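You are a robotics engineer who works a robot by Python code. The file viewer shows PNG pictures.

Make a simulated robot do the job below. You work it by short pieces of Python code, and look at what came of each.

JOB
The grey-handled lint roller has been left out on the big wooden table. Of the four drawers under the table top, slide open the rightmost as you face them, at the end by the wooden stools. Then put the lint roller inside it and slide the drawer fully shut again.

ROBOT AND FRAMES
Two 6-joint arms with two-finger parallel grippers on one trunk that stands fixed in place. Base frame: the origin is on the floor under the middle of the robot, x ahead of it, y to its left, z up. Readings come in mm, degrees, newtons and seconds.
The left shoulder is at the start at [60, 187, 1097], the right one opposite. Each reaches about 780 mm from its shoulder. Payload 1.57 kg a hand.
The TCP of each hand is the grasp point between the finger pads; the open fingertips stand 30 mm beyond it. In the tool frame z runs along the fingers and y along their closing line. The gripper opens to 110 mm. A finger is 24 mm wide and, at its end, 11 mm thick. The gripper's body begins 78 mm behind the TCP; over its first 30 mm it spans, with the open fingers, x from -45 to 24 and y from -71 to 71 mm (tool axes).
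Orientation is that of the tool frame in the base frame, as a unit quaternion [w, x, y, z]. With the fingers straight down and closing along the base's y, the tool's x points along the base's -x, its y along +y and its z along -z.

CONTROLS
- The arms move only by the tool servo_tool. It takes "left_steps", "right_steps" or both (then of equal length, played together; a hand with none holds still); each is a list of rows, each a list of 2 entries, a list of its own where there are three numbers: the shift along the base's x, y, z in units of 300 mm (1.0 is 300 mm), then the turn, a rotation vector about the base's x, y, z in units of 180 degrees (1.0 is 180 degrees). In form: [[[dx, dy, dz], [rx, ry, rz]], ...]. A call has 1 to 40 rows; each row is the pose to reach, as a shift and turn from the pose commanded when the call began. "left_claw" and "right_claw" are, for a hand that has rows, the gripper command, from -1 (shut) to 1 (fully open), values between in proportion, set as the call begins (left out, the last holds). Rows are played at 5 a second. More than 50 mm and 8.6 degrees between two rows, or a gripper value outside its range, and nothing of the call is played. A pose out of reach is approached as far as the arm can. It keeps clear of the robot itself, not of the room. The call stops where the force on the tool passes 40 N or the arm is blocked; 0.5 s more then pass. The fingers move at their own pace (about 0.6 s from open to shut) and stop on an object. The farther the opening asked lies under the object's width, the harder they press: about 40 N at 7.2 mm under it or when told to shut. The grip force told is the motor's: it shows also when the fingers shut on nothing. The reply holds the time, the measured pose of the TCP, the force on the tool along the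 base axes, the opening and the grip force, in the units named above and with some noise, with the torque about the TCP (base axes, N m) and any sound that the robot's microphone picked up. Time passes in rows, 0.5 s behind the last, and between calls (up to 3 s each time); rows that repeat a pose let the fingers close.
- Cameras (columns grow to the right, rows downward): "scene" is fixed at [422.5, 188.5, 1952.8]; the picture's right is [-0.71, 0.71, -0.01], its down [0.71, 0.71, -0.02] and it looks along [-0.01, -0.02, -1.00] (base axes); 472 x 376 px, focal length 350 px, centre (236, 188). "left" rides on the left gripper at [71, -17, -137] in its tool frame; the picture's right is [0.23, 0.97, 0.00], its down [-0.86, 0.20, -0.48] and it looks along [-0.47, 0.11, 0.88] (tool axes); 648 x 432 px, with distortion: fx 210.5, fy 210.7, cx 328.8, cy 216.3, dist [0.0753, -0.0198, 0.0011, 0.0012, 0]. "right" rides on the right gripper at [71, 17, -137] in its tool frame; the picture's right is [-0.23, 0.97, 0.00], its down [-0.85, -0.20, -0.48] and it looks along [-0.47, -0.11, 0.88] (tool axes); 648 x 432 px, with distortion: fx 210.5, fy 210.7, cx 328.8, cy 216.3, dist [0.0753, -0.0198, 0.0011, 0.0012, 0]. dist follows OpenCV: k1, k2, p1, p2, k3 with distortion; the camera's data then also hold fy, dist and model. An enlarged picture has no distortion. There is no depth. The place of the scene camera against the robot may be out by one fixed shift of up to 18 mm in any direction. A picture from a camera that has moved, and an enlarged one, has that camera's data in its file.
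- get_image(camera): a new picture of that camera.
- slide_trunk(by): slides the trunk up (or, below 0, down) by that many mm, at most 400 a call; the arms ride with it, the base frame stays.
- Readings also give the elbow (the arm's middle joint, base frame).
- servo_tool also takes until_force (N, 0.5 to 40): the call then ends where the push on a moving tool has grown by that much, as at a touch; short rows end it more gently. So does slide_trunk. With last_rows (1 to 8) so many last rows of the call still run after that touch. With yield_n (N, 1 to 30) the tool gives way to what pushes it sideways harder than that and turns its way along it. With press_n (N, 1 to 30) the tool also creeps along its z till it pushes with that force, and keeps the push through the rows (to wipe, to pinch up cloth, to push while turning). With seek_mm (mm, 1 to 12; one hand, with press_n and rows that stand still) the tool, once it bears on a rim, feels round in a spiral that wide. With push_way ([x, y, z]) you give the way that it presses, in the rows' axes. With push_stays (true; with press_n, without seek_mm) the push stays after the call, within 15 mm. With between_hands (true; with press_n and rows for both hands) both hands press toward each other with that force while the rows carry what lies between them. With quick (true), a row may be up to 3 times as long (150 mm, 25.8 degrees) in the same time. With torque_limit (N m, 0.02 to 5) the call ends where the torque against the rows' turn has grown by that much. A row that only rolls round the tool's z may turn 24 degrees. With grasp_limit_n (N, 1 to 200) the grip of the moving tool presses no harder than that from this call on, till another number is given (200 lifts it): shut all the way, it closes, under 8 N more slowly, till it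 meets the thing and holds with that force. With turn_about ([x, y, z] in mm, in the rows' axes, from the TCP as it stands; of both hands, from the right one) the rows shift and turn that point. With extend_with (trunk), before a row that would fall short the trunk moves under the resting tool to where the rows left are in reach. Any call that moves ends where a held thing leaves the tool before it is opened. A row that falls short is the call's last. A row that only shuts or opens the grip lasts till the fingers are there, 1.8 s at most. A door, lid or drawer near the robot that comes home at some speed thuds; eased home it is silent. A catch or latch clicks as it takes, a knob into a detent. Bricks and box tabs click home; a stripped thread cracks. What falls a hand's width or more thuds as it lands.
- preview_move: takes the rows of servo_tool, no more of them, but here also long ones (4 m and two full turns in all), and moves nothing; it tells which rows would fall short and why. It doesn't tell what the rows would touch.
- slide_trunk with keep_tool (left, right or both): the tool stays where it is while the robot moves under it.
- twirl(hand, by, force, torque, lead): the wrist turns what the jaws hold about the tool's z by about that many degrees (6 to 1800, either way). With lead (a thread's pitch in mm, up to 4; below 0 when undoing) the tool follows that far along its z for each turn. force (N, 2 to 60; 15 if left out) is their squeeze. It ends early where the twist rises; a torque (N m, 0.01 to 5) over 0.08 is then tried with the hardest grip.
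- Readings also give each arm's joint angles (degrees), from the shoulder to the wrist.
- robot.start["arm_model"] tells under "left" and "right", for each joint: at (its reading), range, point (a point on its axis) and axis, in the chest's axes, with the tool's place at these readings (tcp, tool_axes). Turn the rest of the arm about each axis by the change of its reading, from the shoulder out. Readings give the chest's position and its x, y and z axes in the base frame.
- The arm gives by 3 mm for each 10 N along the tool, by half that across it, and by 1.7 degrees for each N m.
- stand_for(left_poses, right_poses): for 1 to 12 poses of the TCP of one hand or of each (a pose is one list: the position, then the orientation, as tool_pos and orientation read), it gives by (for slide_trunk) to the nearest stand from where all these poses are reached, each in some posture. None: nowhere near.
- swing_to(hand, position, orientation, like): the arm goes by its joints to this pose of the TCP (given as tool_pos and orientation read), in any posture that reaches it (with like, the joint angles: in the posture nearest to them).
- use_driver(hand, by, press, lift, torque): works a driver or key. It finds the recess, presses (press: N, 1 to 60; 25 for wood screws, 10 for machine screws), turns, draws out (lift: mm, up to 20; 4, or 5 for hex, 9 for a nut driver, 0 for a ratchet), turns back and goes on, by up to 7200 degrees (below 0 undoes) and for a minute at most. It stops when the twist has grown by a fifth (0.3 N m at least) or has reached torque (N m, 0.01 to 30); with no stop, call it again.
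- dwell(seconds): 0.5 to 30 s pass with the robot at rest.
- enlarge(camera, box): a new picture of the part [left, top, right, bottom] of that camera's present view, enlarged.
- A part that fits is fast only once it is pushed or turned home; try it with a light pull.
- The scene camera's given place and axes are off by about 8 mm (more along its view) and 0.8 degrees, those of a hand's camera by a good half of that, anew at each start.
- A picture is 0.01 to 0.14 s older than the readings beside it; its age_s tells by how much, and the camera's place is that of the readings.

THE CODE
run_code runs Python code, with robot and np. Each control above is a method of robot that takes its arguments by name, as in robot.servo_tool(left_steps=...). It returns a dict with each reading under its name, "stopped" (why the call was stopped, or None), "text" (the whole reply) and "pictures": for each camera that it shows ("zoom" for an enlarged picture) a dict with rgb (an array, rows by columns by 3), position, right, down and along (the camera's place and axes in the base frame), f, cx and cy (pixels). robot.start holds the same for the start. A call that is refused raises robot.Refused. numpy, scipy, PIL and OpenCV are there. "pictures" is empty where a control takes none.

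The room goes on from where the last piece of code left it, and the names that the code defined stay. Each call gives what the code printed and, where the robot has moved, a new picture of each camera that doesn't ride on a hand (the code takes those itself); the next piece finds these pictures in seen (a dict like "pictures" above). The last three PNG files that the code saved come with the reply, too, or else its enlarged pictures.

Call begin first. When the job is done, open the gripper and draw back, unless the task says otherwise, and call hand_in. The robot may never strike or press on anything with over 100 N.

Request:
begin()

```text
The code runs in /workdir/runs/start0.
t: 0.0
left_tool_pos: [430.0, 258.9, 1157.4]
left_orientation: [0.0, 0.001, 1.0, 0.0]
left_wrist_force: [-0.8, 0.1, 0.0]
left_moment: [0.0, -0.01, 0.01]
left_width: 109.8
left_grip_force: 0.1
left_joint angles: [11.0, 19.2, 0.0, 68.0, 0.0, 92.8, -10.9]
left_elbow: [186.0, 210.1, 1356.2]
right_tool_pos: [451.8, -122.7, 1083.0]
right_orientation: [-0.001, 0.001, 1.0, -0.001]
right_wrist_force: [-0.3, 0.6, 0.2]
right_moment: [0.02, -0.01, -0.03]
right_width: 109.9
right_grip_force: 0.0
right_joint angles: [-9.2, 23.2, 0.0, 78.6, 0.0, 78.1, 9.2]
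right_elbow: [203.3, -164.9, 1347.3]
trunk travel left (down, up): [-625.0, 365.0]
chest position: [1.3, -0.2, 1097.3]
chest axes: [[1.0, 0.0, -0.0013], [0.0, 1.0, -0.0004], [0.0013, 0.0004, 1.0]]
at 0 s; pictures: scene
```

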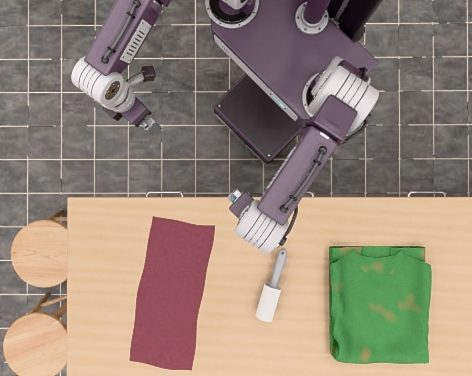

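```python
import numpy as np, json
from PIL import Image
print(robot.start.keys())
print(robot.start['text'])
print(json.dumps(robot.start['arm_model'], default=lambda o: np.array(o).tolist()))
def save(p,name,scale=1):
    im=Image.fromarray(np.asarray(p['rgb']).astype(np.uint8))
    if scale!=1: im=im.resize((int(im.width*scale),int(im.height*scale)),Image.LANCZOS)
    im.save(name)
def info(p): return {k:(np.round(v,4).tolist() if not isinstance(v,str) else v) for k,v in p.items() if k!='rgb'}
r=robot.get_image(camera='left'); pl=r['pictures']['left']; save(pl,'l.png',1.6); print(info(pl))
r=robot.get_image(camera='right'); pr=r['pictures']['right']; save(pr,'r.png',1.6); print(info(pr))
r=robot.get_image(camera='scene'); ps=r['pictures']['scene']; save(ps,'s.png',2.5); print(info(ps))
```

```text
dict_keys(['stopped', 'text', 't', 'left_tool_pos', 'left_orientation', 'left_wrist_force', 'left_moment', 'left_width', 'left_grip_force', 'left_joint angles', 'left_elbow', 'right_tool_pos', 'right_orientation', 'right_wrist_force', 'right_moment', 'right_width', 'right_grip_force', 'right_joint angles', 'right_elbow', 'trunk travel left (down, up)', 'chest position', 'chest axes', 'pictures', 'arm_model'])
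t: 0.0
left_tool_pos: [430.0, 258.9, 1157.4]
left_orientation: [0.0, 0.001, 1.0, 0.0]
left_wrist_force: [-0.8, 0.1, 0.0]
left_moment: [0.0, -0.01, 0.01]
left_width: 109.8
left_grip_force: 0.1
left_joint angles: [11.0, 19.2, 0.0, 68.0, 0.0, 92.8, -10.9]
left_elbow: [186.0, 210.1, 1356.2]
right_tool_pos: [451.8, -122.7, 1083.0]
right_orientation: [-0.001, 0.001, 1.0, -0.001]
right_wrist_force: [-0.3, 0.6, 0.2]
right_moment: [0.02, -0.01, -0.03]
right_width: 109.9
right_grip_force: 0.0
right_joint angles: [-9.2, 23.2, 0.0, 78.6, 0.0, 78.1, 9.2]
right_elbow: [203.3, -164.9, 1347.3]
trunk travel left (down, up): [-625.0, 365.0]
chest position: [1.3, -0.2, 1097.3]
chest axes: [[1.0, 0.0, -0.0013], [0.0, 1.0, -0.0004], [0.0013, 0.0004, 1.0]]
{"left": {"at": [10.95, 19.18, 0.0, 67.98, -0.02, 92.8, -10.93], "range": [[-129.0, 129.0], [-18.0, 155.0], [0.0, 0.0], [2.0, 147.0], [-164.0, 164.0], [-55.0, 115.0], [-172.0, 172.0]], "point": [[58.7, 187.0, -99.5], [58.6, 187.0, 0.5], [86.1, 192.3, 81.5], [181.3, 210.7, 259.5], [258.5, 225.6, 297.0], [426.1, 258.1, 305.7], [426.2, 258.1, 235.7]], "axis": [[-0.0013, -0.0004, 1.0], [-0.19, 0.9818, 0.0001], [0.0, 0.0, 0.0], [-0.19, 0.9818, 0.0001], [-0.9805, -0.1898, -0.0509], [-0.1901, 0.9818, 0.0005], [-0.0019, -0.0008, 1.0]], "slides": [false, false, false, false, false, false, false], "tcp": [426.5, 258.3, 62.7], "tool_axes": [[-1.0, -0.0004, -0.0019], [-0.0004, 1.0, 0.0008], [0.0019, 0.0008, -1.0]]}, "right": {"at": [-9.2, 23.24, 0.0, 78.63, -0.01, 78.12, 9.2], "range": [[-129.0, 129.0], [-18.0, 155.0], [0.0, 0.0], [2.0, 147.0], [-164.0, 164.0], [-55.0, 115.0], [-172.0, 172.0]], "point": [[58.7, -187.7, -99.7], [58.6, -187.8, 0.3], [91.9, -182.4, 79.1], [199.8, -164.9, 249.9], [284.3, -151.3, 266.1], [449.4, -124.5, 231.2], [449.5, -124.5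, 161.2]], "axis": [[0.0013, 0.0004, -1.0], [-0.1599, 0.9871, 0.0001], [0.0, 0.0, 0.0], [-0.1599, 0.9871, 0.0001], [0.9663, 0.1565, -0.2044], [-0.1599, 0.9871, 0.0], [0.0014, 0.0003, -1.0]], "slides": [false, false, false, false, false, false, false], "tcp": [449.7, -124.4, -11.8], "tool_axes": [[-1.0, 0.0001, -0.0014], [0.0001, 1.0, 0.0003], [0.0014, 0.0003, -1.0]]}}
{'position': [358.5, 243.3, 1295.3], 'right': [-0.2284, 0.9736, -0.0014], 'down': [0.8547, 0.2013, 0.4785], 'along': [0.4661, 0.1081, -0.8781], 'f': 210.5, 'cx': 328.8, 'cy': 216.3, 'fy': 210.7, 'dist': [0.0753, -0.0198, 0.0011, 0.0012, 0.0], 'model': 'radial', 'age_s': 0.039}
{'position': [381.1, -107.1, 1221.8], 'right': [0.2271, 0.9738, -0.001], 'down': [0.8552, -0.1989, 0.4788], 'along': [0.4661, -0.1095, -0.878], 'f': 210.5, 'cx': 328.8, 'cy': 216.3, 'fy': 210.7, 'dist': [0.0753, -0.0198, 0.0011, 0.0012, 0.0], 'model': 'radial', 'age_s': 0.02}
{'position': [422.5, 188.5, 1952.8], 'right': [-0.7071, 0.7071, -0.0089], 'down': [0.7071, 0.7069, -0.0183], 'along': [-0.0067, -0.0192, -0.9998], 'f': 350.2, 'cx': 236.0, 'cy': 188.0, 'age_s': 0.067}
at 0 s; pictures: l.png, r.png, s.png
```

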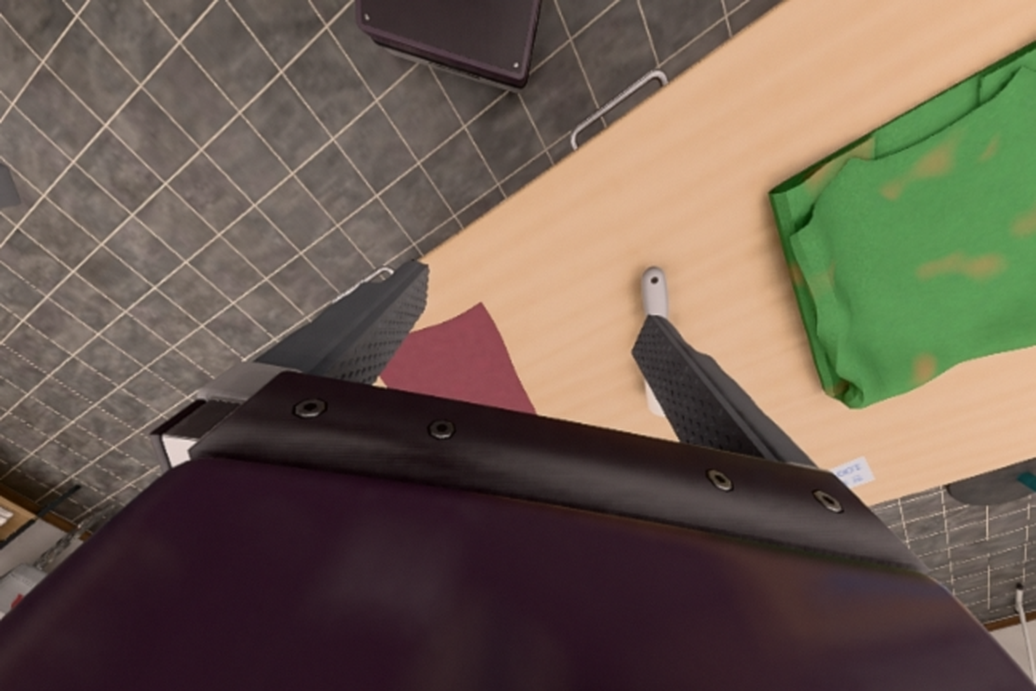

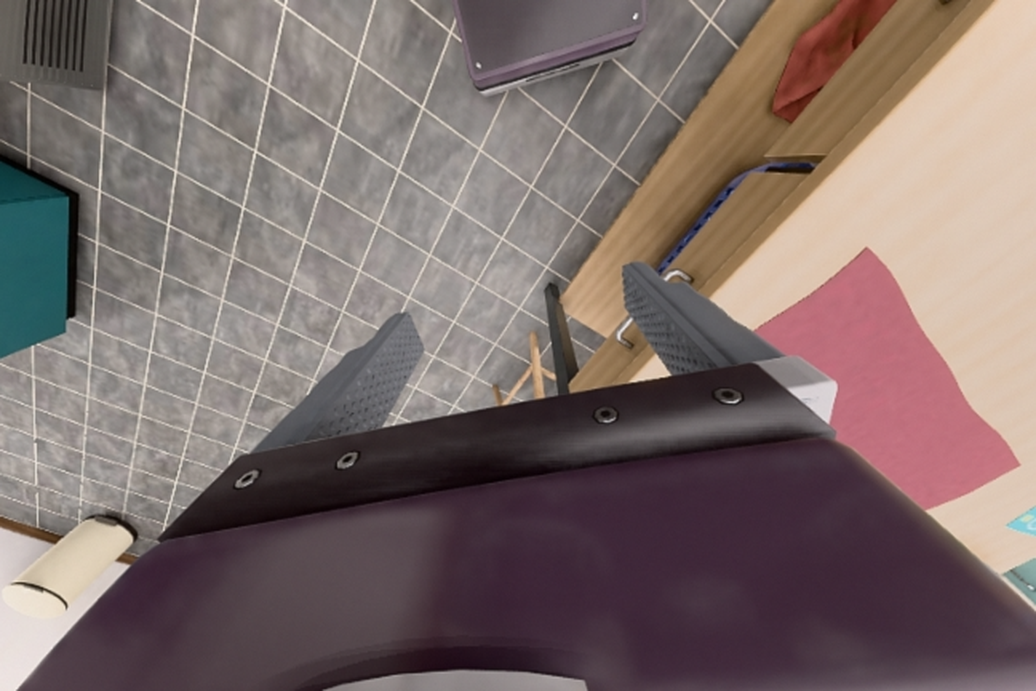

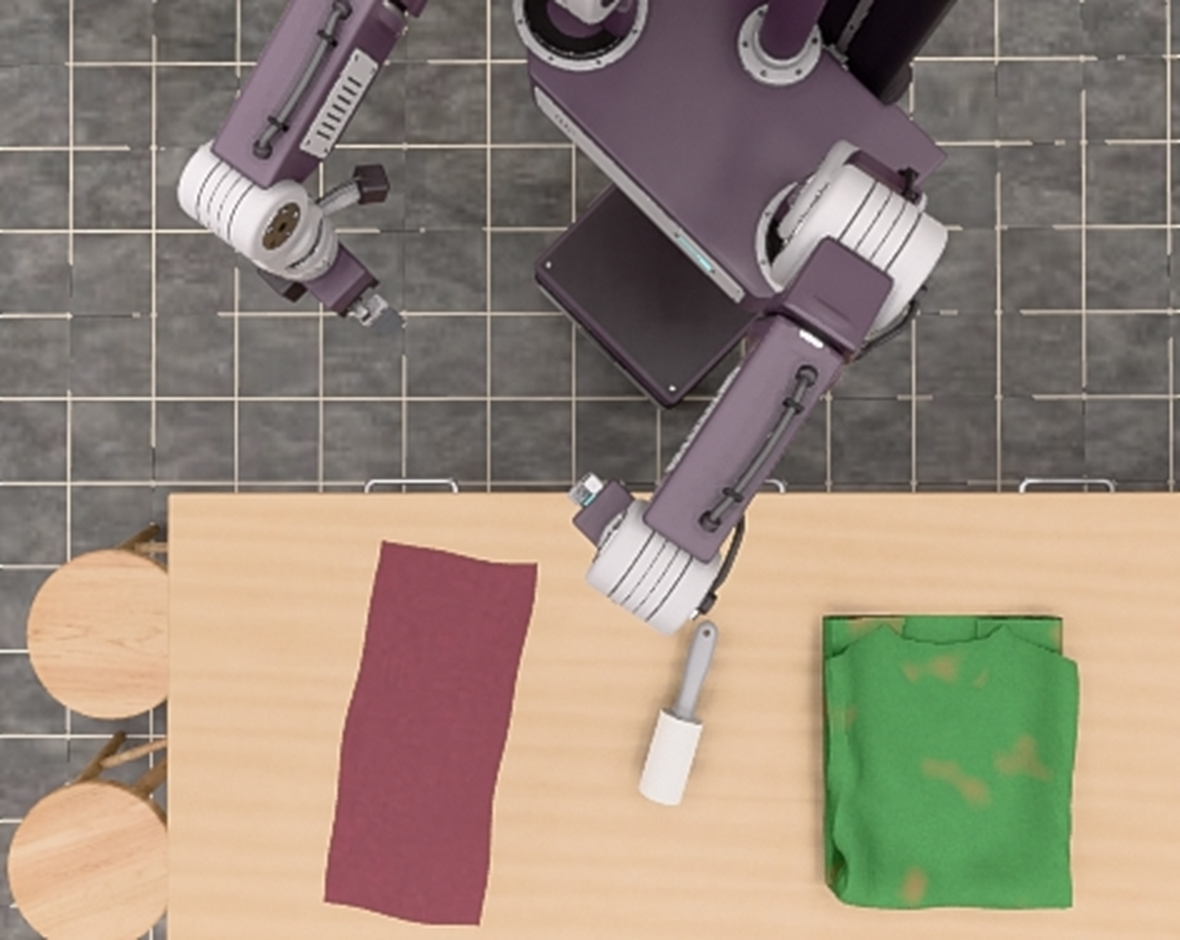

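```python
import cv2
from scipy.spatial.transform import Rotation as R
def ray(p,px):
    if 'dist' in p and p['dist'] is not None and np.any(p['dist']):
        K=np.array([[p['f'],0,p['cx']],[0,p.get('fy',p['f']),p['cy']],[0,0,1.]])
        xy=cv2.undistortPointsIter(np.array([[px]],dtype=np.float64),K,np.array(p['dist'],dtype=float),None,None,(3,100,1e-9))[0,0]
    else:
        xy=np.array([(px[0]-p['cx'])/p['f'],(px[1]-p['cy'])/p.get('fy',p['f'])])
    d=np.array(p['along'])+xy[0]*np.array(p['right'])+xy[1]*np.array(p['down'])
    return np.array(p['position'],float),d/np.linalg.norm(d)
def tri(obs):
    A=np.zeros((3,3));b=np.zeros(3);rs=[]
    for p,px in obs:
        o,d=ray(p,px);M=np.eye(3)-np.outer(d,d);A+=M;b+=M@o;rs.append((o,M))
    x=np.linalg.solve(A,b)
    return x,[round(float(np.linalg.norm(M@(x-o))),1) for o,M in rs]
def onz(p,px,z):
    o,d=ray(p,px);return o+d*(z-o[2])/d[2]
def proj(p,X):
    X=np.array(X,float)-np.array(p['position']);c=np.array([X@np.array(p['right']),X@np.array(p['down']),X@np.array(p['along'])])
    K=np.array([[p['f'],0,p['cx']],[0,p.get('fy',p['f']),p['cy']],[0,0,1.]])
    return cv2.projectPoints(c[None],np.zeros(3),np.zeros(3),K,np.array(p.get('dist',[0]*5),dtype=float))[0].ravel()
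U=np.array([1,1,0])/2**.5; V=np.array([-1,1,0])/2**.5; Z=np.array([0,0,1.])
def T(x): x=np.array(x); return np.round([x@U,x@V,x[2]],1)
def B(u,v,z): return u*U+v*V+z*Z
def sc(x,y,s): return ((x+.5)/s-.5,(y+.5)/s-.5)
x,e=tri([(ps,sc(537,564,2.5)),(pl,sc(482,303,1.6)),(pr,sc(866,248,1.6))]);print('cloth',x,T(x),e)
x,e=tri([(ps,sc(707,633,2.5)),(pl,sc(654,281,1.6))]);print('hole',x,T(x),e)
x,e=tri([(ps,sc(824,617,2.5)),(pl,sc(770,193,1.6))]);print('shirt',x,T(x),e)
x,e=tri([(ps,sc(455,482,2.5)),(pl,sc(388,269,1.6)),(pr,sc(675,272,1.6))]);print('handle L',x,T(x),e)
x,e=tri([(ps,sc(370,482,2.5)),(pr,sc(619,337,1.6))]);print('handle R',x,T(x),e)
x,e=tri([(ps,sc(780,482,2.5)),(pl,sc(660,73,1.6))]);print('handle2 L',x,T(x),e)
r=robot.enlarge(camera='scene',box=[50,160,210,280]);z1=r['pictures']['zoom'];save(z1,'z1.png');print(info(z1),z1['rgb'].shape)
r=robot.enlarge(camera='scene',box=[220,235,330,335]);z2=r['pictures']['zoom'];save(z2,'z2.png');print(info(z2),z2['rgb'].shape)
r=robot.enlarge(camera='right',box=[320,60,560,260]);z3=r['pictures']['zoom'];save(z3,'z3.png');print(info(z3),z3['rgb'].shape)
```

```text
cloth [544.38230065 212.57023885 849.16341829] [ 535.2 -234.6  849.2] [10.2, 9.2, 1.7]
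hole [447.67152318 404.45164278 922.86981154] [602.5 -30.6 922.9] [7.8, 7.8]
shirt [339.33683697 485.00088595 916.21016759] [582.9 103.  916.2] [3.8, 3.8]
handle L [556.63519352  55.87185844 762.89775412] [ 433.1 -354.1  762.9] [10.0, 7.6, 3.2]
handle R [631.7292956  -29.69235021 783.7559028 ] [ 425.7 -467.7  783.8] [3.4, 3.4]
handle2 L [270.40686826 337.38644868 920.99539673] [429.8  47.4 921. ] [3.4, 3.4]
{'position': [422.5, 188.5, 1952.8], 'right': [-0.7071, 0.7071, -0.0089], 'down': [0.7071, 0.7069, -0.0183], 'along': [-0.0067, -0.0192, -0.9998], 'f': 1033.1, 'cx': 548.7, 'cy': 93.6, 'age_s': 0.067} (376, 472, 3)
{'position': [422.5, 188.5, 1952.8], 'right': [-0.7071, 0.7071, -0.0089], 'down': [0.7071, 0.7069, -0.0183], 'along': [-0.0067, -0.0192, -0.9998], 'f': 1316.7, 'cx': 89.4, 'cy': -176.7, 'age_s': 0.067} (376, 472, 3)
{'position': [381.1, -107.1, 1221.8], 'right': [0.2271, 0.9738, -0.001], 'down': [0.8552, -0.1989, 0.4788], 'along': [0.4661, -0.1095, -0.878], 'f': 471.3, 'cx': 90.2, 'cy': 338.9, 'age_s': 0.02} (436, 648, 3)
at 0 s; pictures: z1.png, z2.png, z3.png
```

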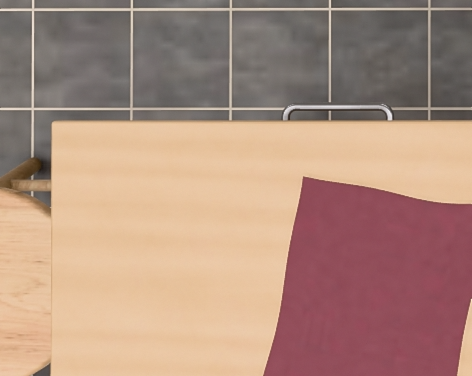

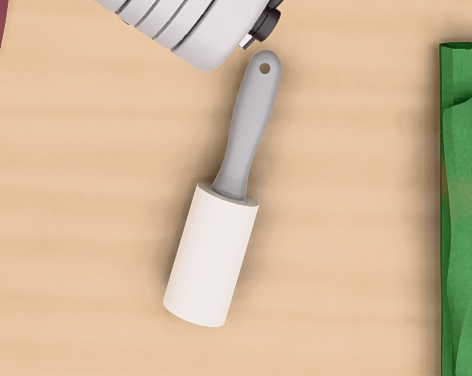

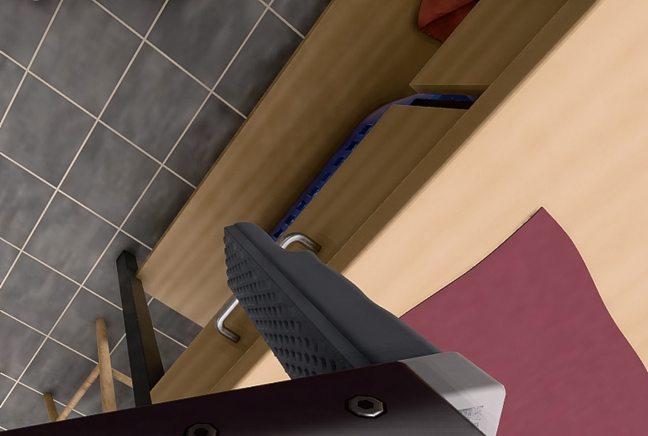

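```python
last=robot.start
def pose(h,r=None):
    r=r or last
    q=r[h+'_orientation'];return np.array(r[h+'_tool_pos'],float),R.from_quat([q[1],q[2],q[3],q[0]])
def quat(Rm):
    q=Rm.as_quat();return [float(q[3]),float(q[0]),float(q[1]),float(q[2])]
def ori(z,y):
    z=np.array(z,float);z/=np.linalg.norm(z);y=np.array(y,float);y-=z*(y@z);y/=np.linalg.norm(y)
    return R.from_matrix(np.c_[np.cross(y,z),y,z])
def Rh(p,yaw=0):
    p=np.radians(p);return R.from_euler('z',yaw,degrees=True)*ori(np.cos(p)*U-np.sin(p)*Z,np.sin(p)*U+np.cos(p)*Z)
def rows_to(h,wps,step=30,astep=6):
    p0,R0=pose(h);rows=[];pa,Ra=p0,R0
    for p,Rm in wps:
        p=pa if p is None else np.array(p,float); Rm=Ra if Rm is None else Rm
        rv=(Rm*Ra.inv()).as_rotvec()
        n=max(1,int(np.ceil(max(np.linalg.norm(p-pa)/step,np.degrees(np.linalg.norm(rv))/astep))))
        for i in range(1,n+1):
            pi=pa+(p-pa)*i/n;Ri=R.from_rotvec(rv*i/n)*Ra
            rows.append([((pi-p0)/300).tolist(),((Ri*R0.inv()).as_rotvec()/np.pi).tolist()])
        pa,Ra=p,Rm
    return rows
def show(r,h):
    p,Rm=pose(h,r);M=Rm.as_matrix()
    print(h,'uvz',T(p),'z',np.round([M[:,2]@U,M[:,2]@V,M[2,2]],3),'y',np.round([M[:,1]@U,M[:,1]@V,M[2,1]],3),'F',T(r[h+'_wrist_force']),'M',r[h+'_moment'],'w',r[h+'_width'],'g',r[h+'_grip_force'],'J',r[h+'_joint angles'],'elb',T(r[h+'_elbow']),'chest',r['chest position'][2],'stopped:',r['stopped'])
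    for l in r['text'].split('\n'):
        if not any(l.startswith(k) for k in ['left_','right_','t:','trunk travel','chest']): print('  >',l)
def go(h,wps,step=30,astep=6,claw=None,hold=0,**kw):
    global last
    rows=rows_to(h,wps,step,astep);rows+= [rows[-1]]*hold
    a={h+'_steps':rows}
    if claw is not None:a[h+'_claw']=claw
    last=robot.servo_tool(**a,**kw);show(last,h);return last
def prev(h,wps,step=30,astep=6):
    r=robot.preview_move(**{h+'_steps':rows_to(h,wps,step,astep)});print(r['text']);return r
def snap(c,name=None,s=1.6):
    r=robot.get_image(camera=c);p=r['pictures'][c];save(p,name or c+'.png',s);return p
for p in [0,15,30,45]:
    print('pitch',p)
    print(robot.stand_for(right_poses=[list(B(u,-410,770))+quat(Rh(p)) for u in [430,380,300,220,150]])['text'])
prev('right',[(B(270,-410,950),Rh(50))])
```

```text
pitch 0
by: -100.0
pitch 15
by: -100.0
pitch 30
by: 0.0
pitch 45
by: -100.0
every row is in reach
at 0 s; pictures: scene
```

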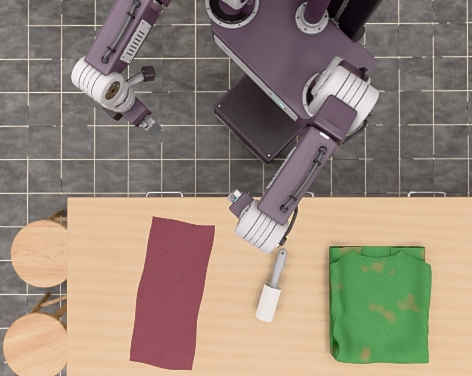

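```python
from scipy.optimize import least_squares
AM=robot.start['arm_model']
def fk(h,q,cz):
    m=AM[h];Rm=np.eye(3);t=np.zeros(3);pts=[]
    for i in range(7):
        a=np.array(m['axis'][i]);p=np.array(m['point'][i]);pts.append(Rm@p+t)
        if np.linalg.norm(a)<.5:continue
        Ri=R.from_rotvec(a/np.linalg.norm(a)*np.radians(q[i]-m['at'][i])).as_matrix()
        t=t+Rm@(p-Ri@p);Rm=Rm@Ri
    o=np.array([1.3,-.2,cz])
    return Rm@np.array(m['tcp'])+t+o,R.from_matrix(Rm@np.array(m['tool_axes']).T),[p+o for p in pts]
def ik(h,p,Rm,cz,q0):
    idx=[0,1,3,4,5,6];rg=np.array(AM[h]['range'])[idx]
    def full(x):
        q=np.zeros(7);q[idx]=x;return q
    def f(x):
        a,b,_=fk(h,full(x),cz);return np.r_[a-p,300*(b*Rm.inv()).as_rotvec()]
    s=least_squares(f,np.clip(np.array(q0)[idx],rg[:,0]+.1,rg[:,1]-.1),bounds=(rg[:,0],rg[:,1]))
    return full(s.x),np.linalg.norm(s.fun)
go('right',[(B(270,-410,950),Rh(50))],step=20,astep=4)
p1=snap('right')
for cz in [1097,1000,900]:
  for pt in [0,15,30]:
    q=last['right_joint angles']
    for u in [430,350,250,150]:
        q,e=ik('right',B(u,-410,770),Rh(pt),cz,q)
        pts=fk('right',q,cz)[2]
        print(cz,pt,u,np.round(q),round(e,1),'elbow',T(pts[3]),'wrist',T(pts[5]))
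```

```text
right uvz [ 268.6 -410.5  951.8] z [ 0.646  0.002 -0.763] y [0.763 0.002 0.646] F [ 0.3  0.3 -1. ] M [-0.03, -0.01, 0.01] w 109.9 g 0.1 J [4.6, 26.1, 0.0, 124.0, 87.9, 29.6, -39.7] elb [   9.1 -294.8 1341.3] chest 1097.3 stopped: None
  > right joints allow a turn about the tool's z of: [210.0, -130.0]
1097 0 430 [ -5. 102.   0.  65. 139.  80. -81.] 0.0 elbow [ 118.  -351.6 1006.8] wrist [ 187.  -410.1  770. ]
1097 0 350 [  5.  99.   0.  82. 130.  91. -91.] 0.0 elbow [  88.2 -387.6 1021.8] wrist [ 107.  -410.1  770. ]
1097 0 250 [  22.   98.    0.   94.  112.   95. -102.] 0.0 elbow [  15.9 -431.8 1022.4] wrist [   7.  -410.1  769.9]
1097 0 150 [  46.   99.    0.   98.   89.   90. -107.] 0.0 elbow [ -93.6 -452.3 1019.9] wrist [ -93.  -410.1  769.9]
1097 15 430 [ -6.  88.   0.  80. 138.  66. -82.] 0.0 elbow [ 131.  -357.1 1072.3] wrist [ 195.3 -410.1  832.8]
1097 15 350 [  4.  86.   0.  96. 132.  76. -92.] 0.0 elbow [  98.9 -391.4 1085.2] wrist [ 115.3 -410.1  832.8]
1097 15 250 [  21.   86.    0.  108.  117.   81. -103.] 0.0 elbow [  27.5 -437.3 1084.6] wrist [  15.3 -410.1  832.8]
1097 15 150 [  44.   87.    0.  113.   96.   76. -110.] 0.0 elbow [ -83.6 -462.4 1080.9] wrist [ -84.7 -410.1  832.8]
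1097 30 430 [ -8.  78.   0.  86. 135.  48. -77.] 0.0 elbow [ 137.9 -348.1 1123.4] wrist [ 219.5 -410.1  891.5]
1097 30 350 [  1.  75.   0. 103. 133.  58. -88.] 0.0 elbow [ 108.5 -378.3 1141.1] wrist [ 139.5 -410.1  891.5]
1097 30 250 [  16.   74.    0.  117.  124.   66. -101.] 0.0 elbow [  46.9 -423.5 1144.5] wrist [  39.5 -410.1  891.5]
1097 30 150 [  38.   75.    0.  124.  107.   64. -110.] 0.0 elbow [ -54.5 -457.4 1140.5] wrist [ -60.5 -410.1  891.5]
1000 0 430 [ -5.  81.   0.  89. 139.  82. -84.] 0.0 elbow [ 129.  -360.8 1011.8] wrist [ 187.  -410.1  770. ]
1000 0 350 [  5.  79.   0. 104. 130.  92. -92.] 0.0 elbow [  94.1 -394.7 1022.7] wrist [ 107.  -410.1  769.9]
1000 0 250 [  22.   79.    0.  116.  112.   96. -104.] 0.0 elbow [  19.5 -440.2 1021.4] wrist [   7.  -410.1  769.9]
1000 0 150 [  46.   80.    0.  120.   89.   90. -109.] 0.0 elbow [ -93.7 -462.4 1018. ] wrist [ -93.  -410.1  769.9]
1000 15 430 [ -6.  69.   0.  97. 137.  65. -81.] 0.0 elbow [ 125.2 -352.4 1069.6] wrist [ 195.3 -410.1  832.8]
1000 15 350 [  4.  67.   0. 113. 131.  74. -89.] 0.0 elbow [  91.  -382.3 1083.7] wrist [ 115.3 -410.1  832.8]
1000 15 250 [  21.   66.    0.  125.  117.   80. -101.] 0.0 elbow [  22.3 -425.7 1085.8] wrist [  15.3 -410.1  832.8]
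1000 15 150 [  44.   67.    0.  130.   96.   76. -107.] 0.0 elbow [ -83.9 -450.7 1083.1] wrist [ -84.7 -410.1  832.8]
1000 30 430 [ -8.  60.   0.  98. 131.  44. -71.] 0.0 elbow [ 120.7 -335.1 1112.6] wrist [ 219.5 -410.1  891.5]
1000 30 350 [  1.  56.   0. 115. 130.  54. -82.] 0.0 elbow [  87.8 -357.2 1134. ] wrist [ 139.5 -410.1  891.5]
1000 30 250 [ 16.  53.   0. 130. 121.  62. -93.] 0.0 elbow [  30.1 -393.1 1144.3] wrist [  39.5 -410.1  891.5]
1000 30 150 [  38.   53.    0.  137.  103.   62. -102.] 0.0 elbow [ -59.1 -422.1 1144.7] wrist [ -60.5 -410.1  891.5]
900 0 430 [ -5.  62.   0. 103. 139.  79. -80.] 0.0 elbow [ 114.1 -348.3 1004.8] wrist [ 187.  -410.1  770. ]
900 0 350 [  5.  59.   0. 118. 130.  88. -88.] 0.0 elbow [  78.  -375.6 1019.5] wrist [ 107.  -410.1  770. ]
900 0 250 [ 22.  58.   0. 131. 112.  93. -98.] 0.0 elbow [   9.1 -415.4 1023.4] wrist [   7.  -410.1  769.9]
900 0 150 [  46.   58.    0.  135.   89.   90. -103.] 0.0 elbow [ -93.4 -435.8 1022.2] wrist [ -93.  -410.1  769.9]
900 15 430 [ -6.  51.   0. 106. 134.  59. -74.] 0.0 elbow [  97.9 -330.  1052.9] wrist [ 195.3 -410.1  832.9]
900 15 350 [  4.  47.   0. 122. 128.  68. -81.] 0.0 elbow [  61.2 -348.4 1072.8] wrist [ 115.3 -410.1  832.8]
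900 15 250 [ 21.  44.   0. 136. 114.  75. -89.] 0.0 elbow [ 4.0000e-01 -3.7730e+02  1.0838e+03] wrist [  15.3 -410.1  832.8]
900 15 150 [ 44.  43.   0. 141.  93.  75. -94.] 0.0 elbow [ -85.3 -395.  1085.9] wrist [ -84.7 -410.1  832.8]
900 30 430 [ -8.  44.   0. 103. 120.  37. -56.] 0.0 elbow [  86.8 -309.5 1082.7] wrist [ 219.5 -410.1  891.5]
900 30 350 [  1.  37.   0. 120. 120.  46. -67.] 0.0 elbow [  48.2 -316.8 1108.8] wrist [ 139.5 -410.1  891.5]
900 30 250 [ 16.  31.   0. 135. 111.  54. -75.] 0.0 elbow [  -5.2 -329.5 1127.7] wrist [  39.5 -410.1  891.5]
900 30 150 [ 38.  29.   0. 143.  92.  59. -80.] 0.0 elbow [ -69.6 -340.2 1135. ] wrist [ -60.5 -410.1  891.5]
at 4 s; pictures: scene, right.png
```

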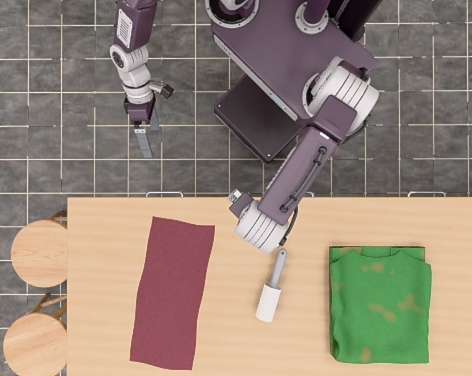

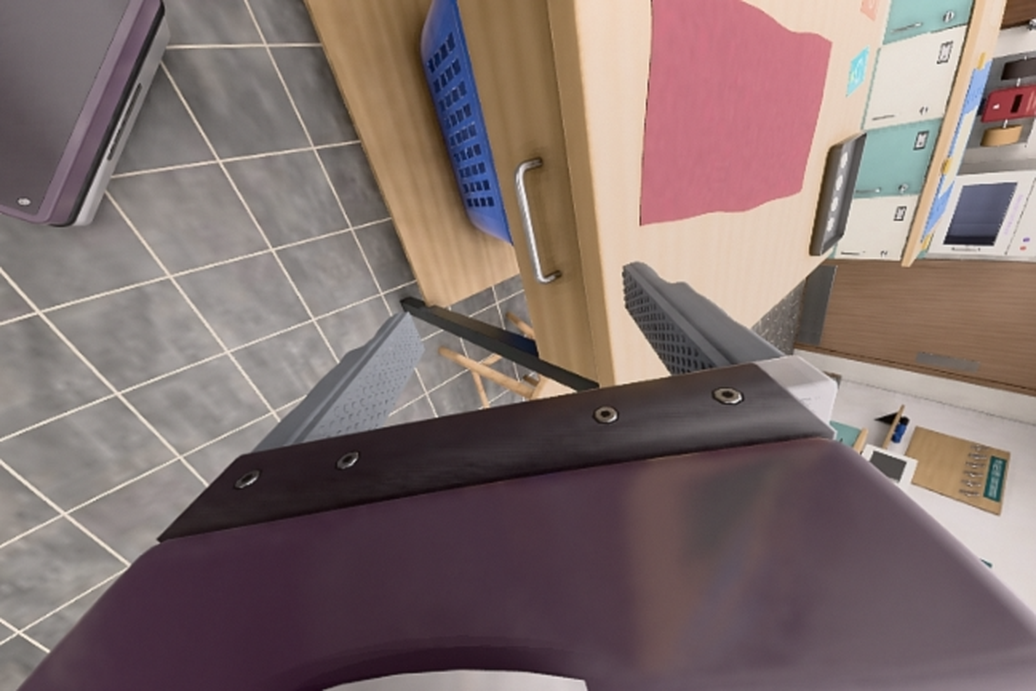

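```python
r=robot.enlarge(camera='right',box=[270,70,420,200]);za=r['pictures']['zoom'];save(za,'za.png')
go('right',[(B(280,-410,790),Rh(5))],step=15,astep=3,hold=2)
p2=snap('right')
c=proj(p2,B(428,-410,775));print(c)
r=robot.enlarge(camera='right',box=[int(c[0])-110,int(c[1])-90,int(c[0])+110,int(c[1])+90]);zb=r['pictures']['zoom'];save(zb,'zb.png')
```

```text
right uvz [ 279.3 -410.4  788.4] z [ 0.996 -0.004 -0.093] y [ 0.093 -0.003  0.996] F [ 0.5 -0.6 -0.1] M [0.02, 0.02, 0.0] w 109.9 g 0.1 J [16.5, 89.7, 0.0, 102.3, 119.1, 90.6, -100.4] elb [  46.5 -426.4 1064.6] chest 1097.3 stopped: None
  > right joints allow a turn about the tool's z of: [270.0, -70.0]
[328.24425796 162.30942048]
at 8 s; pictures: scene, za.png, right.png, zb.png
```

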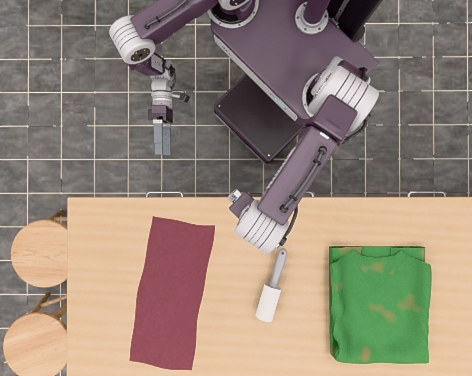

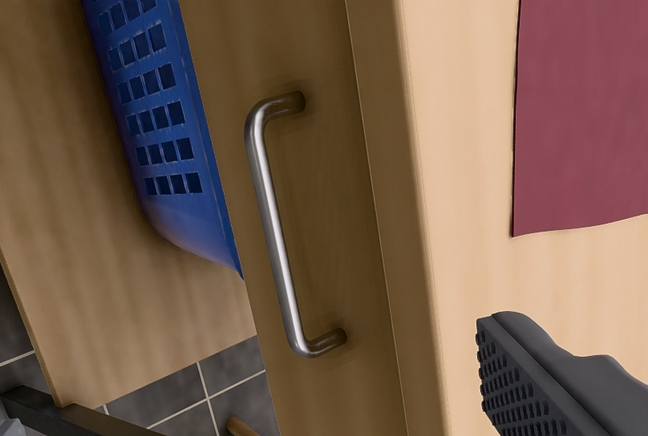

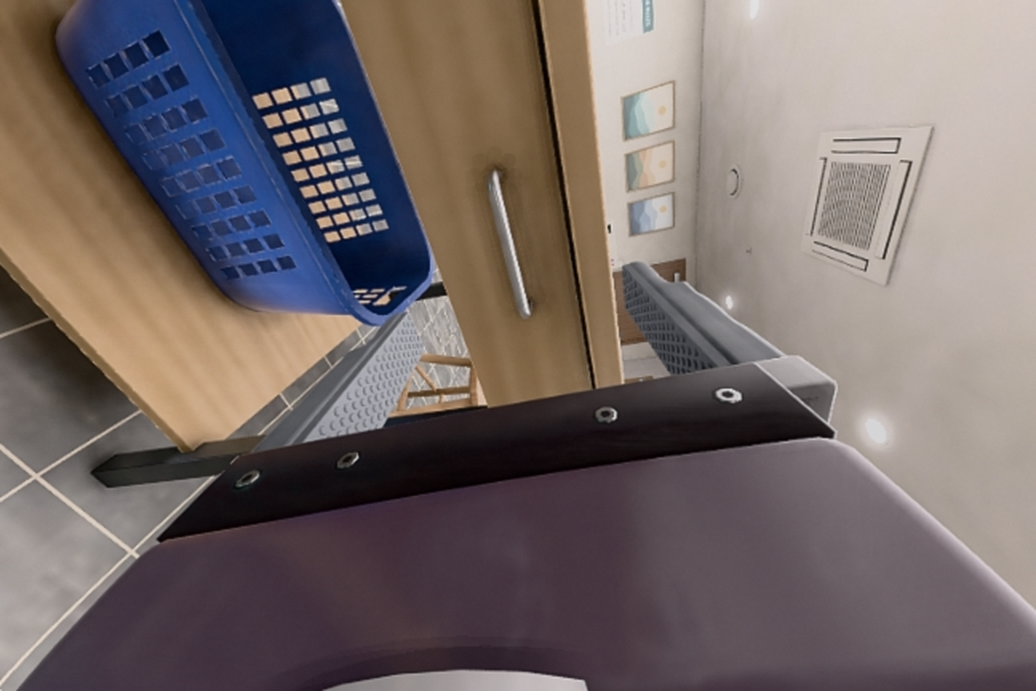

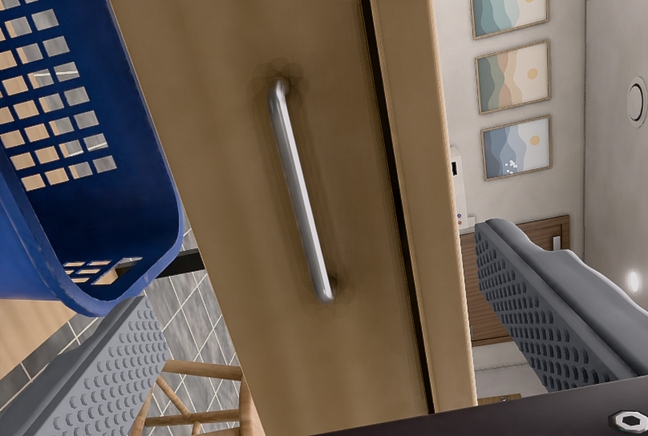

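```python
def line_from_planes(obs):
    # each obs: (pic, px1, px2)
    N=[];b=[]
    for p,a,c in obs:
        o,d1=ray(p,a);_,d2=ray(p,c);n=np.cross(d1,d2);n/=np.linalg.norm(n);N.append(n);b.append(n@o)
    N=np.array(N);b=np.array(b)
    d=np.linalg.svd(N)[2][-1]
    if d@V<0:d=-d
    x=np.linalg.lstsq(np.r_[N,[V]],np.r_[b,-410],rcond=None)[0]
    return T(x),np.round([d@U,d@V,d[2]],4),np.round(N@x-b,1)
print('bar',line_from_planes([(za,(256,145),(295,335)),(zb,(279,110),(323,285))]))
print('bar+scene',line_from_planes([(za,(256,145),(295,335)),(zb,(279,110),(323,285)),(z1,(300,106),(380,106))]))
print('footL',T(tri([(za,(299,101)),(zb,(281,88))])[0]))
print('footR',T(tri([(za,(340,336)),(zb,(329,287))])[0]))
print('cornerL',T(tri([(za,(255,112)),(zb,(276,92))])[0]))
print('cornerR',T(tri([(za,(301,351)),(zb,(326,297))])[0]))
print('drawer bottom',line_from_planes([(za,(180,0),(279,435)),(zb,(110,0),(262,430))]))
print('table top edge',line_from_planes([(za,(397,0),(444,435)),(zb,(432,0),(474,400))]))
print('table top edge+scene',line_from_planes([(za,(397,0),(444,435)),(zb,(432,0),(474,400)),(z1,(60,121),(460,121))]))
print('table low edge',line_from_planes([(za,(346,0),(408,435)),(zb,(382,0),(443,410))]))
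print('cloth',tri([(za,(513,236)),(z1,(304,177))]), T(tri([(za,(513,236)),(z1,(304,177))])[0]))
```

```text
bar (array([ 432.4, -410. ,  763.6]), array([0.0121, 0.9999, 0.0036]), array([-0., -0.]))
bar+scene (array([ 426.4, -410. ,  766.6]), array([0.003 , 1.    , 0.0082]), array([ 2.8, -1.8,  1.9]))
footL [ 467.5 -345.4  761.4]
footR [ 466.4 -467.5  760.3]
cornerL [ 436.5 -345.4  763.9]
cornerR [ 434.5 -462.5  762.8]
drawer bottom (array([ 466.1, -410. ,  681.9]), array([0.0121, 0.9999, 0.0089]), array([-0.,  0.]))
table top edge (array([ 448.2, -410. ,  845.4]), array([0.0078, 0.9999, 0.0149]), array([0., 0.]))
table top edge+scene (array([ 442.9, -410. ,  846.7]), array([0.0018, 0.9999, 0.0164]), array([ 2.4, -1.8,  1.7]))
table low edge (array([ 445.6, -410. ,  822.6]), array([0.0041, 1.    , 0.0083]), array([0., 0.]))
cloth (array([657.71639648,  50.93135639, 855.46719487]), [6.1, 6.1]) [ 501.1 -429.1  855.5]
at 8 s; pictures: none, as the robot has not moved
```

```python
go('right',[(B(300,-405,764),Rh(0)),(B(380,-405,764),Rh(0))],step=12,astep=3,hold=2,claw=-0.1)
p3=snap('right')
c=proj(p3,B(432,-405,763));print(c*1.6)
r=robot.enlarge(camera='right',box=[int(c[0])-130,int(c[1])-110,int(c[0])+130,int(c[1])+90]);zc=r['pictures']['zoom'];save(zc,'zc.png')
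for pt in [B(432.4,-350,763.6),B(432.4,-405,763.6),B(432.4,-460,763.6),B(467,-345,761)]: print(proj(zc,pt))
```

```text
right uvz [ 381.1 -404.3  765.3] z [1.    0.003 0.001] y [-0.001 -0.002  1.   ] F [ 0.1 -0.1 -0.4] M [0.02, 0.02, -0.03] w 49.9 g 0.0 J [0.3, 99.9, 0.0, 76.9, 134.6, 87.8, -87.8] elb [ 106.3 -371.2 1014.3] chest 1097.3 stopped: None
  > right joints allow a turn about the tool's z of: [260.0, -80.0]
[521.65951282 303.80596823]
[291.27240425 103.96373816]
[325.41704981 238.42825717]
[351.84913777 342.52006824]
[288.27656486  84.27543045]
at 10 s; pictures: scene, right.png, zc.png
```

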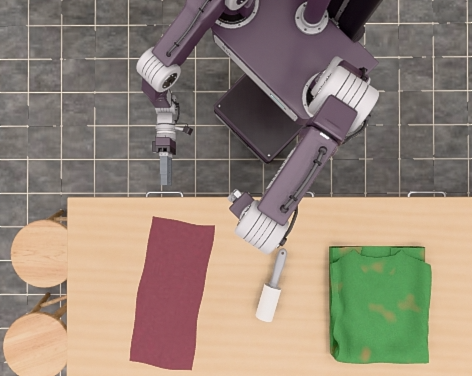

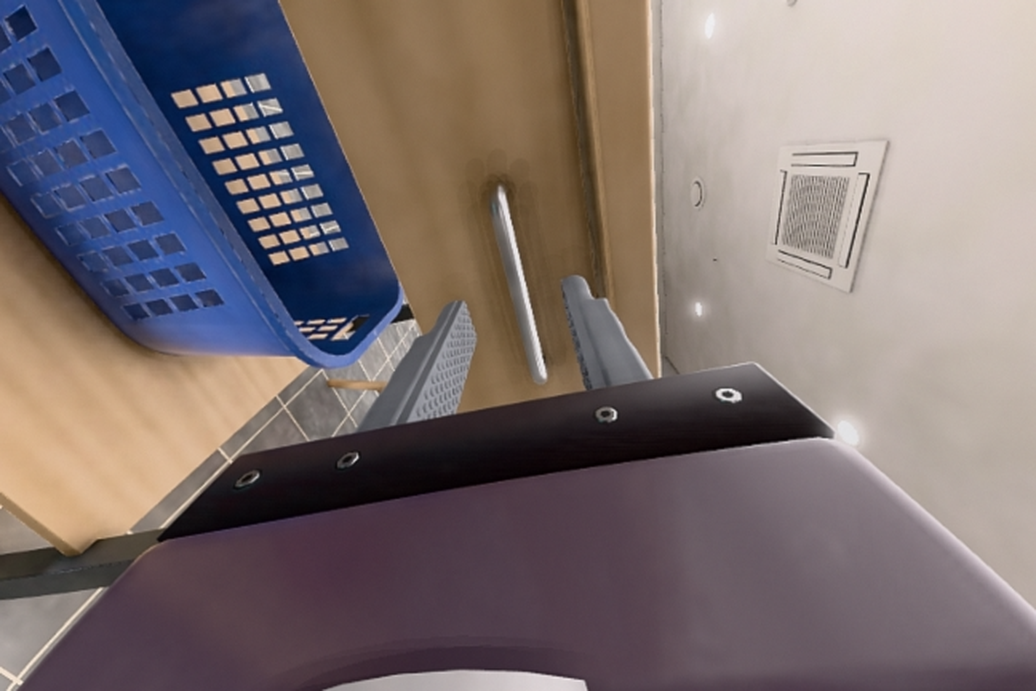

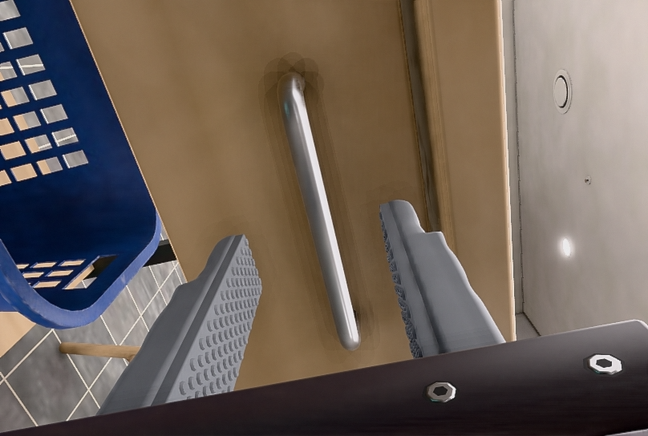

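```python
go('right',[(B(426,-405,763),Rh(0))],step=6,hold=1,until_force=6)
p4=snap('right','pre.png')
if last['stopped'] is None:
    go('right',[(None,None)],claw=-1,hold=5,grasp_limit_n=40)
    p5=snap('right')
```

```text
right uvz [ 425.5 -406.1  761.3] z [1.    0.003 0.001] y [-0.001 -0.002  1.   ] F [-0.4 -0.3 -0.6] M [0.01, 0.0, -0.01] w 49.9 g 0.3 J [-4.7, 102.5, 0.0, 65.6, 139.0, 81.1, -82.3] elb [ 119.4 -353.3 1003.3] chest 1097.3 stopped: None
  > right joints allow a turn about the tool's z of: [250.0, -90.0]
right uvz [ 427.  -405.5  765.5] z [ 1.    -0.006  0.009] y [-0.009  0.004  1.   ] F [-0.9 -0.5  6.7] M [0.05, 0.16, -0.17] w 9.7 g 40.3 J [-5.0, 102.3, 0.0, 65.9, 139.9, 81.4, -82.6] elb [ 118.9 -350.5 1004.4] chest 1097.3 stopped: None
  > right joints allow a turn about the tool's z of: [250.0, -90.0]
at 14 s; pictures: scene, pre.png, right.png
```

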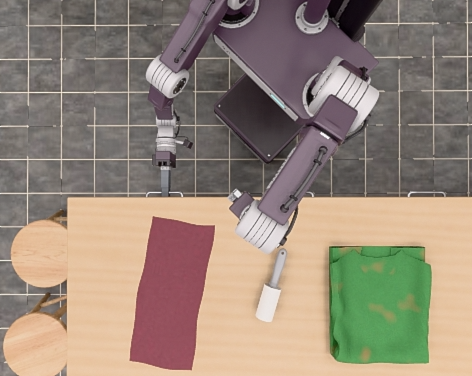

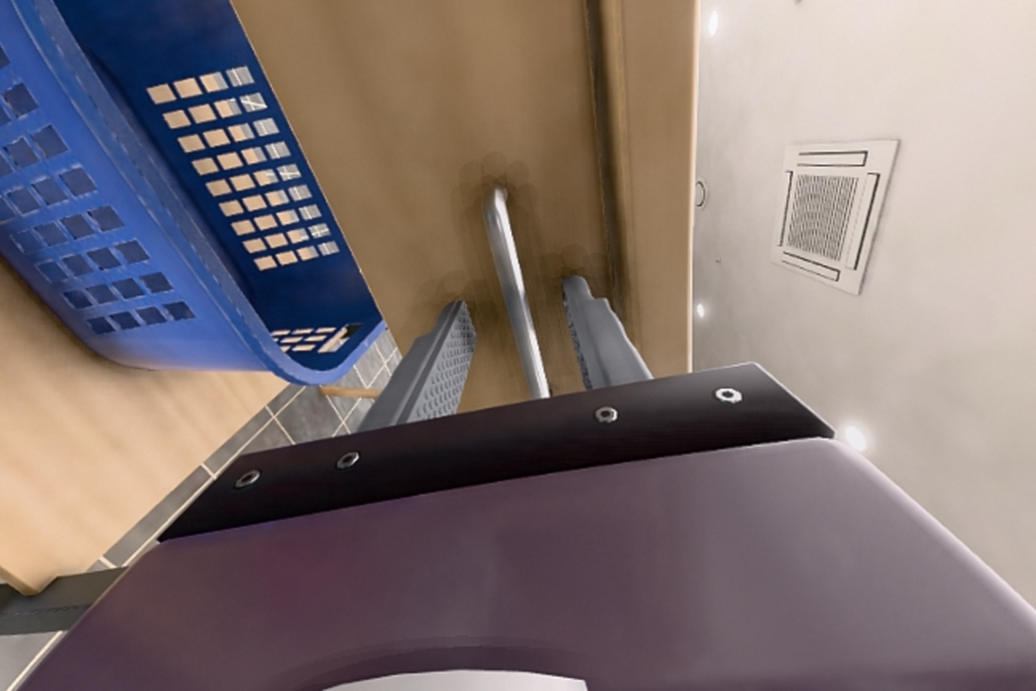

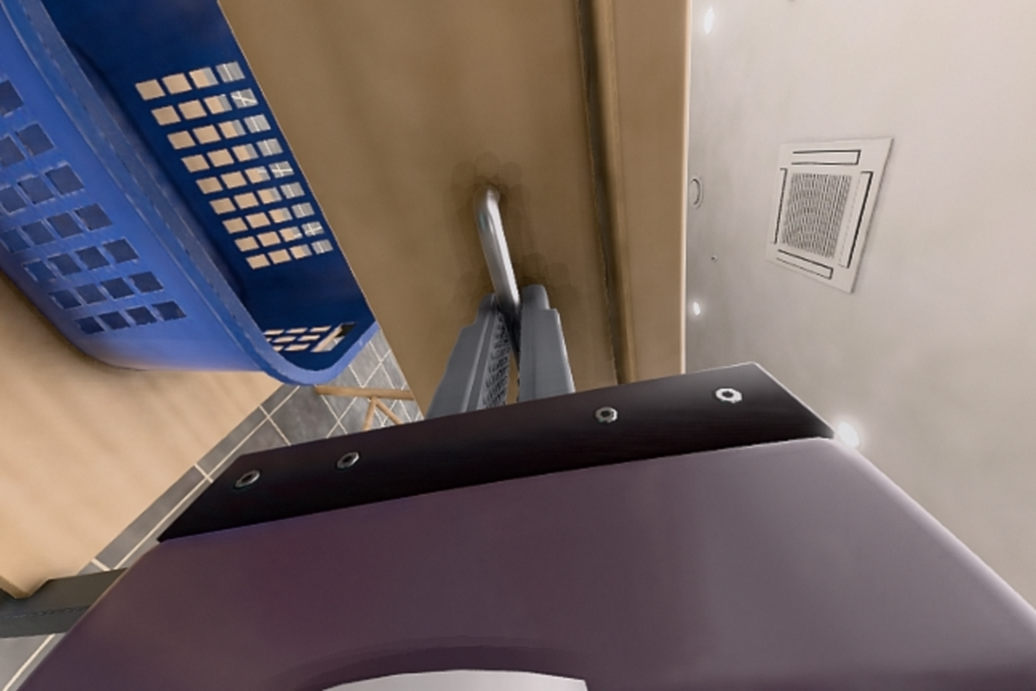

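```python
def rel(h,d,step=10,hold=2,claw=None,**kw):
    global last
    d=B(*d);n=max(1,int(np.ceil(np.linalg.norm(d)/step)))
    rows=[[(d*i/n/300).tolist(),[0,0,0]] for i in range(1,n+1)];rows+=[rows[-1]]*hold
    a={h+'_steps':rows}
    if claw is not None:a[h+'_claw']=claw
    last=robot.servo_tool(**a,**kw);show(last,h);return last
shut_pose=pose('right')
rel('right',(0,0,2.5))
rel('right',(-60,0,0),step=5,until_force=25)
p6=snap('right')
```

```text
right uvz [ 427.  -405.5  765.5] z [ 1.    -0.007  0.005] y [-0.005  0.001  1.   ] F [ 0.8 -1.3  2.2] M [0.11, 0.05, -0.31] w 9.7 g 40.1 J [-5.0, 102.1, 0.0, 66.4, 139.9, 81.5, -82.7] elb [ 121.  -348.7 1004.9] chest 1097.2 stopped: None
  > right joints allow a turn about the tool's z of: [250.0, -90.0]
right uvz [ 368.5 -405.2  764.5] z [ 1.    -0.007  0.001] y [-0.001 -0.001  1.   ] F [ 4.7 -2.1  3.1] M [0.09, 0.12, -0.05] w 9.7 g 40.1 J [1.8, 99.5, 0.0, 79.7, 133.6, 89.7, -89.6] elb [  97.8 -374.3 1019.9] chest 1096.1 stopped: None
  > right joints allow a turn about the tool's z of: [260.0, -80.0]
at 18 s; pictures: scene, right.png
```

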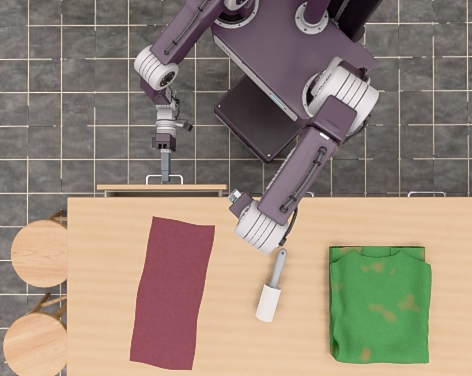

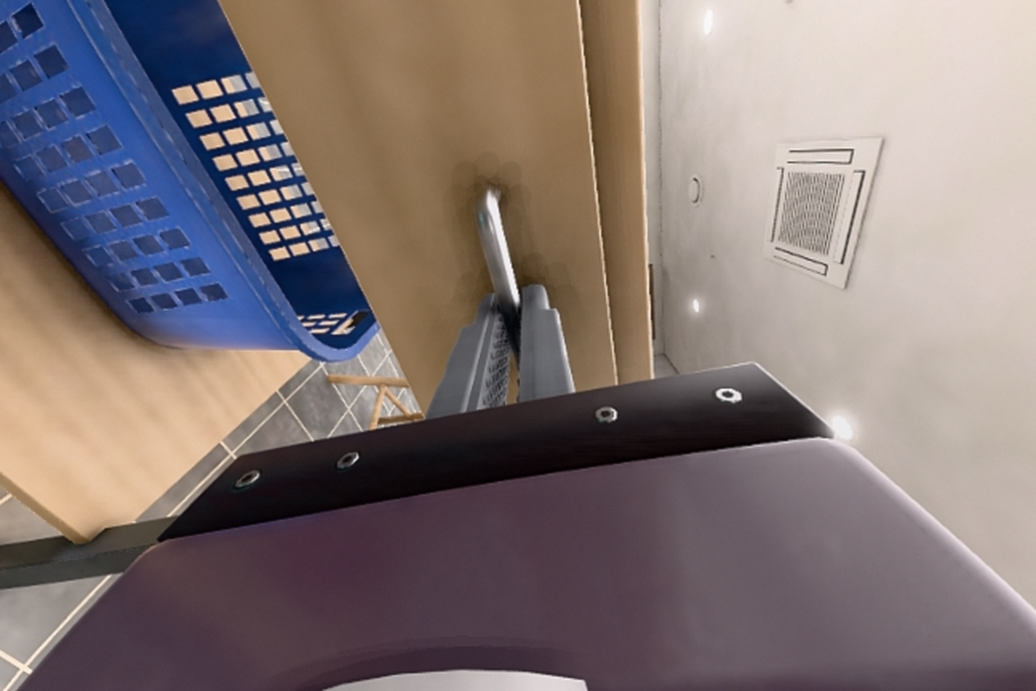

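```python
rel('right',(-160,0,0),step=5,until_force=14)
p7=snap('right')
r=robot.enlarge(camera='scene',box=[80,100,250,230]);z4=r['pictures']['zoom'];save(z4,'z4.png',1.6)
```

```text
right uvz [ 207.5 -405.7  765.3] z [ 1.    -0.005  0.002] y [-0.002  0.002  1.   ] F [ 4.  -3.  -0.2] M [0.12, 0.15, 0.06] w 9.7 g 40.2 J [31.8, 99.7, 0.0, 97.3, 102.8, 94.1, -106.7] elb [ -26.4 -442.  1014.5] chest 1096.6 stopped: None
  > right joints allow a turn about the tool's z of: [270.0, -60.0]
at 25 s; pictures: scene, right.png, z4.png
```

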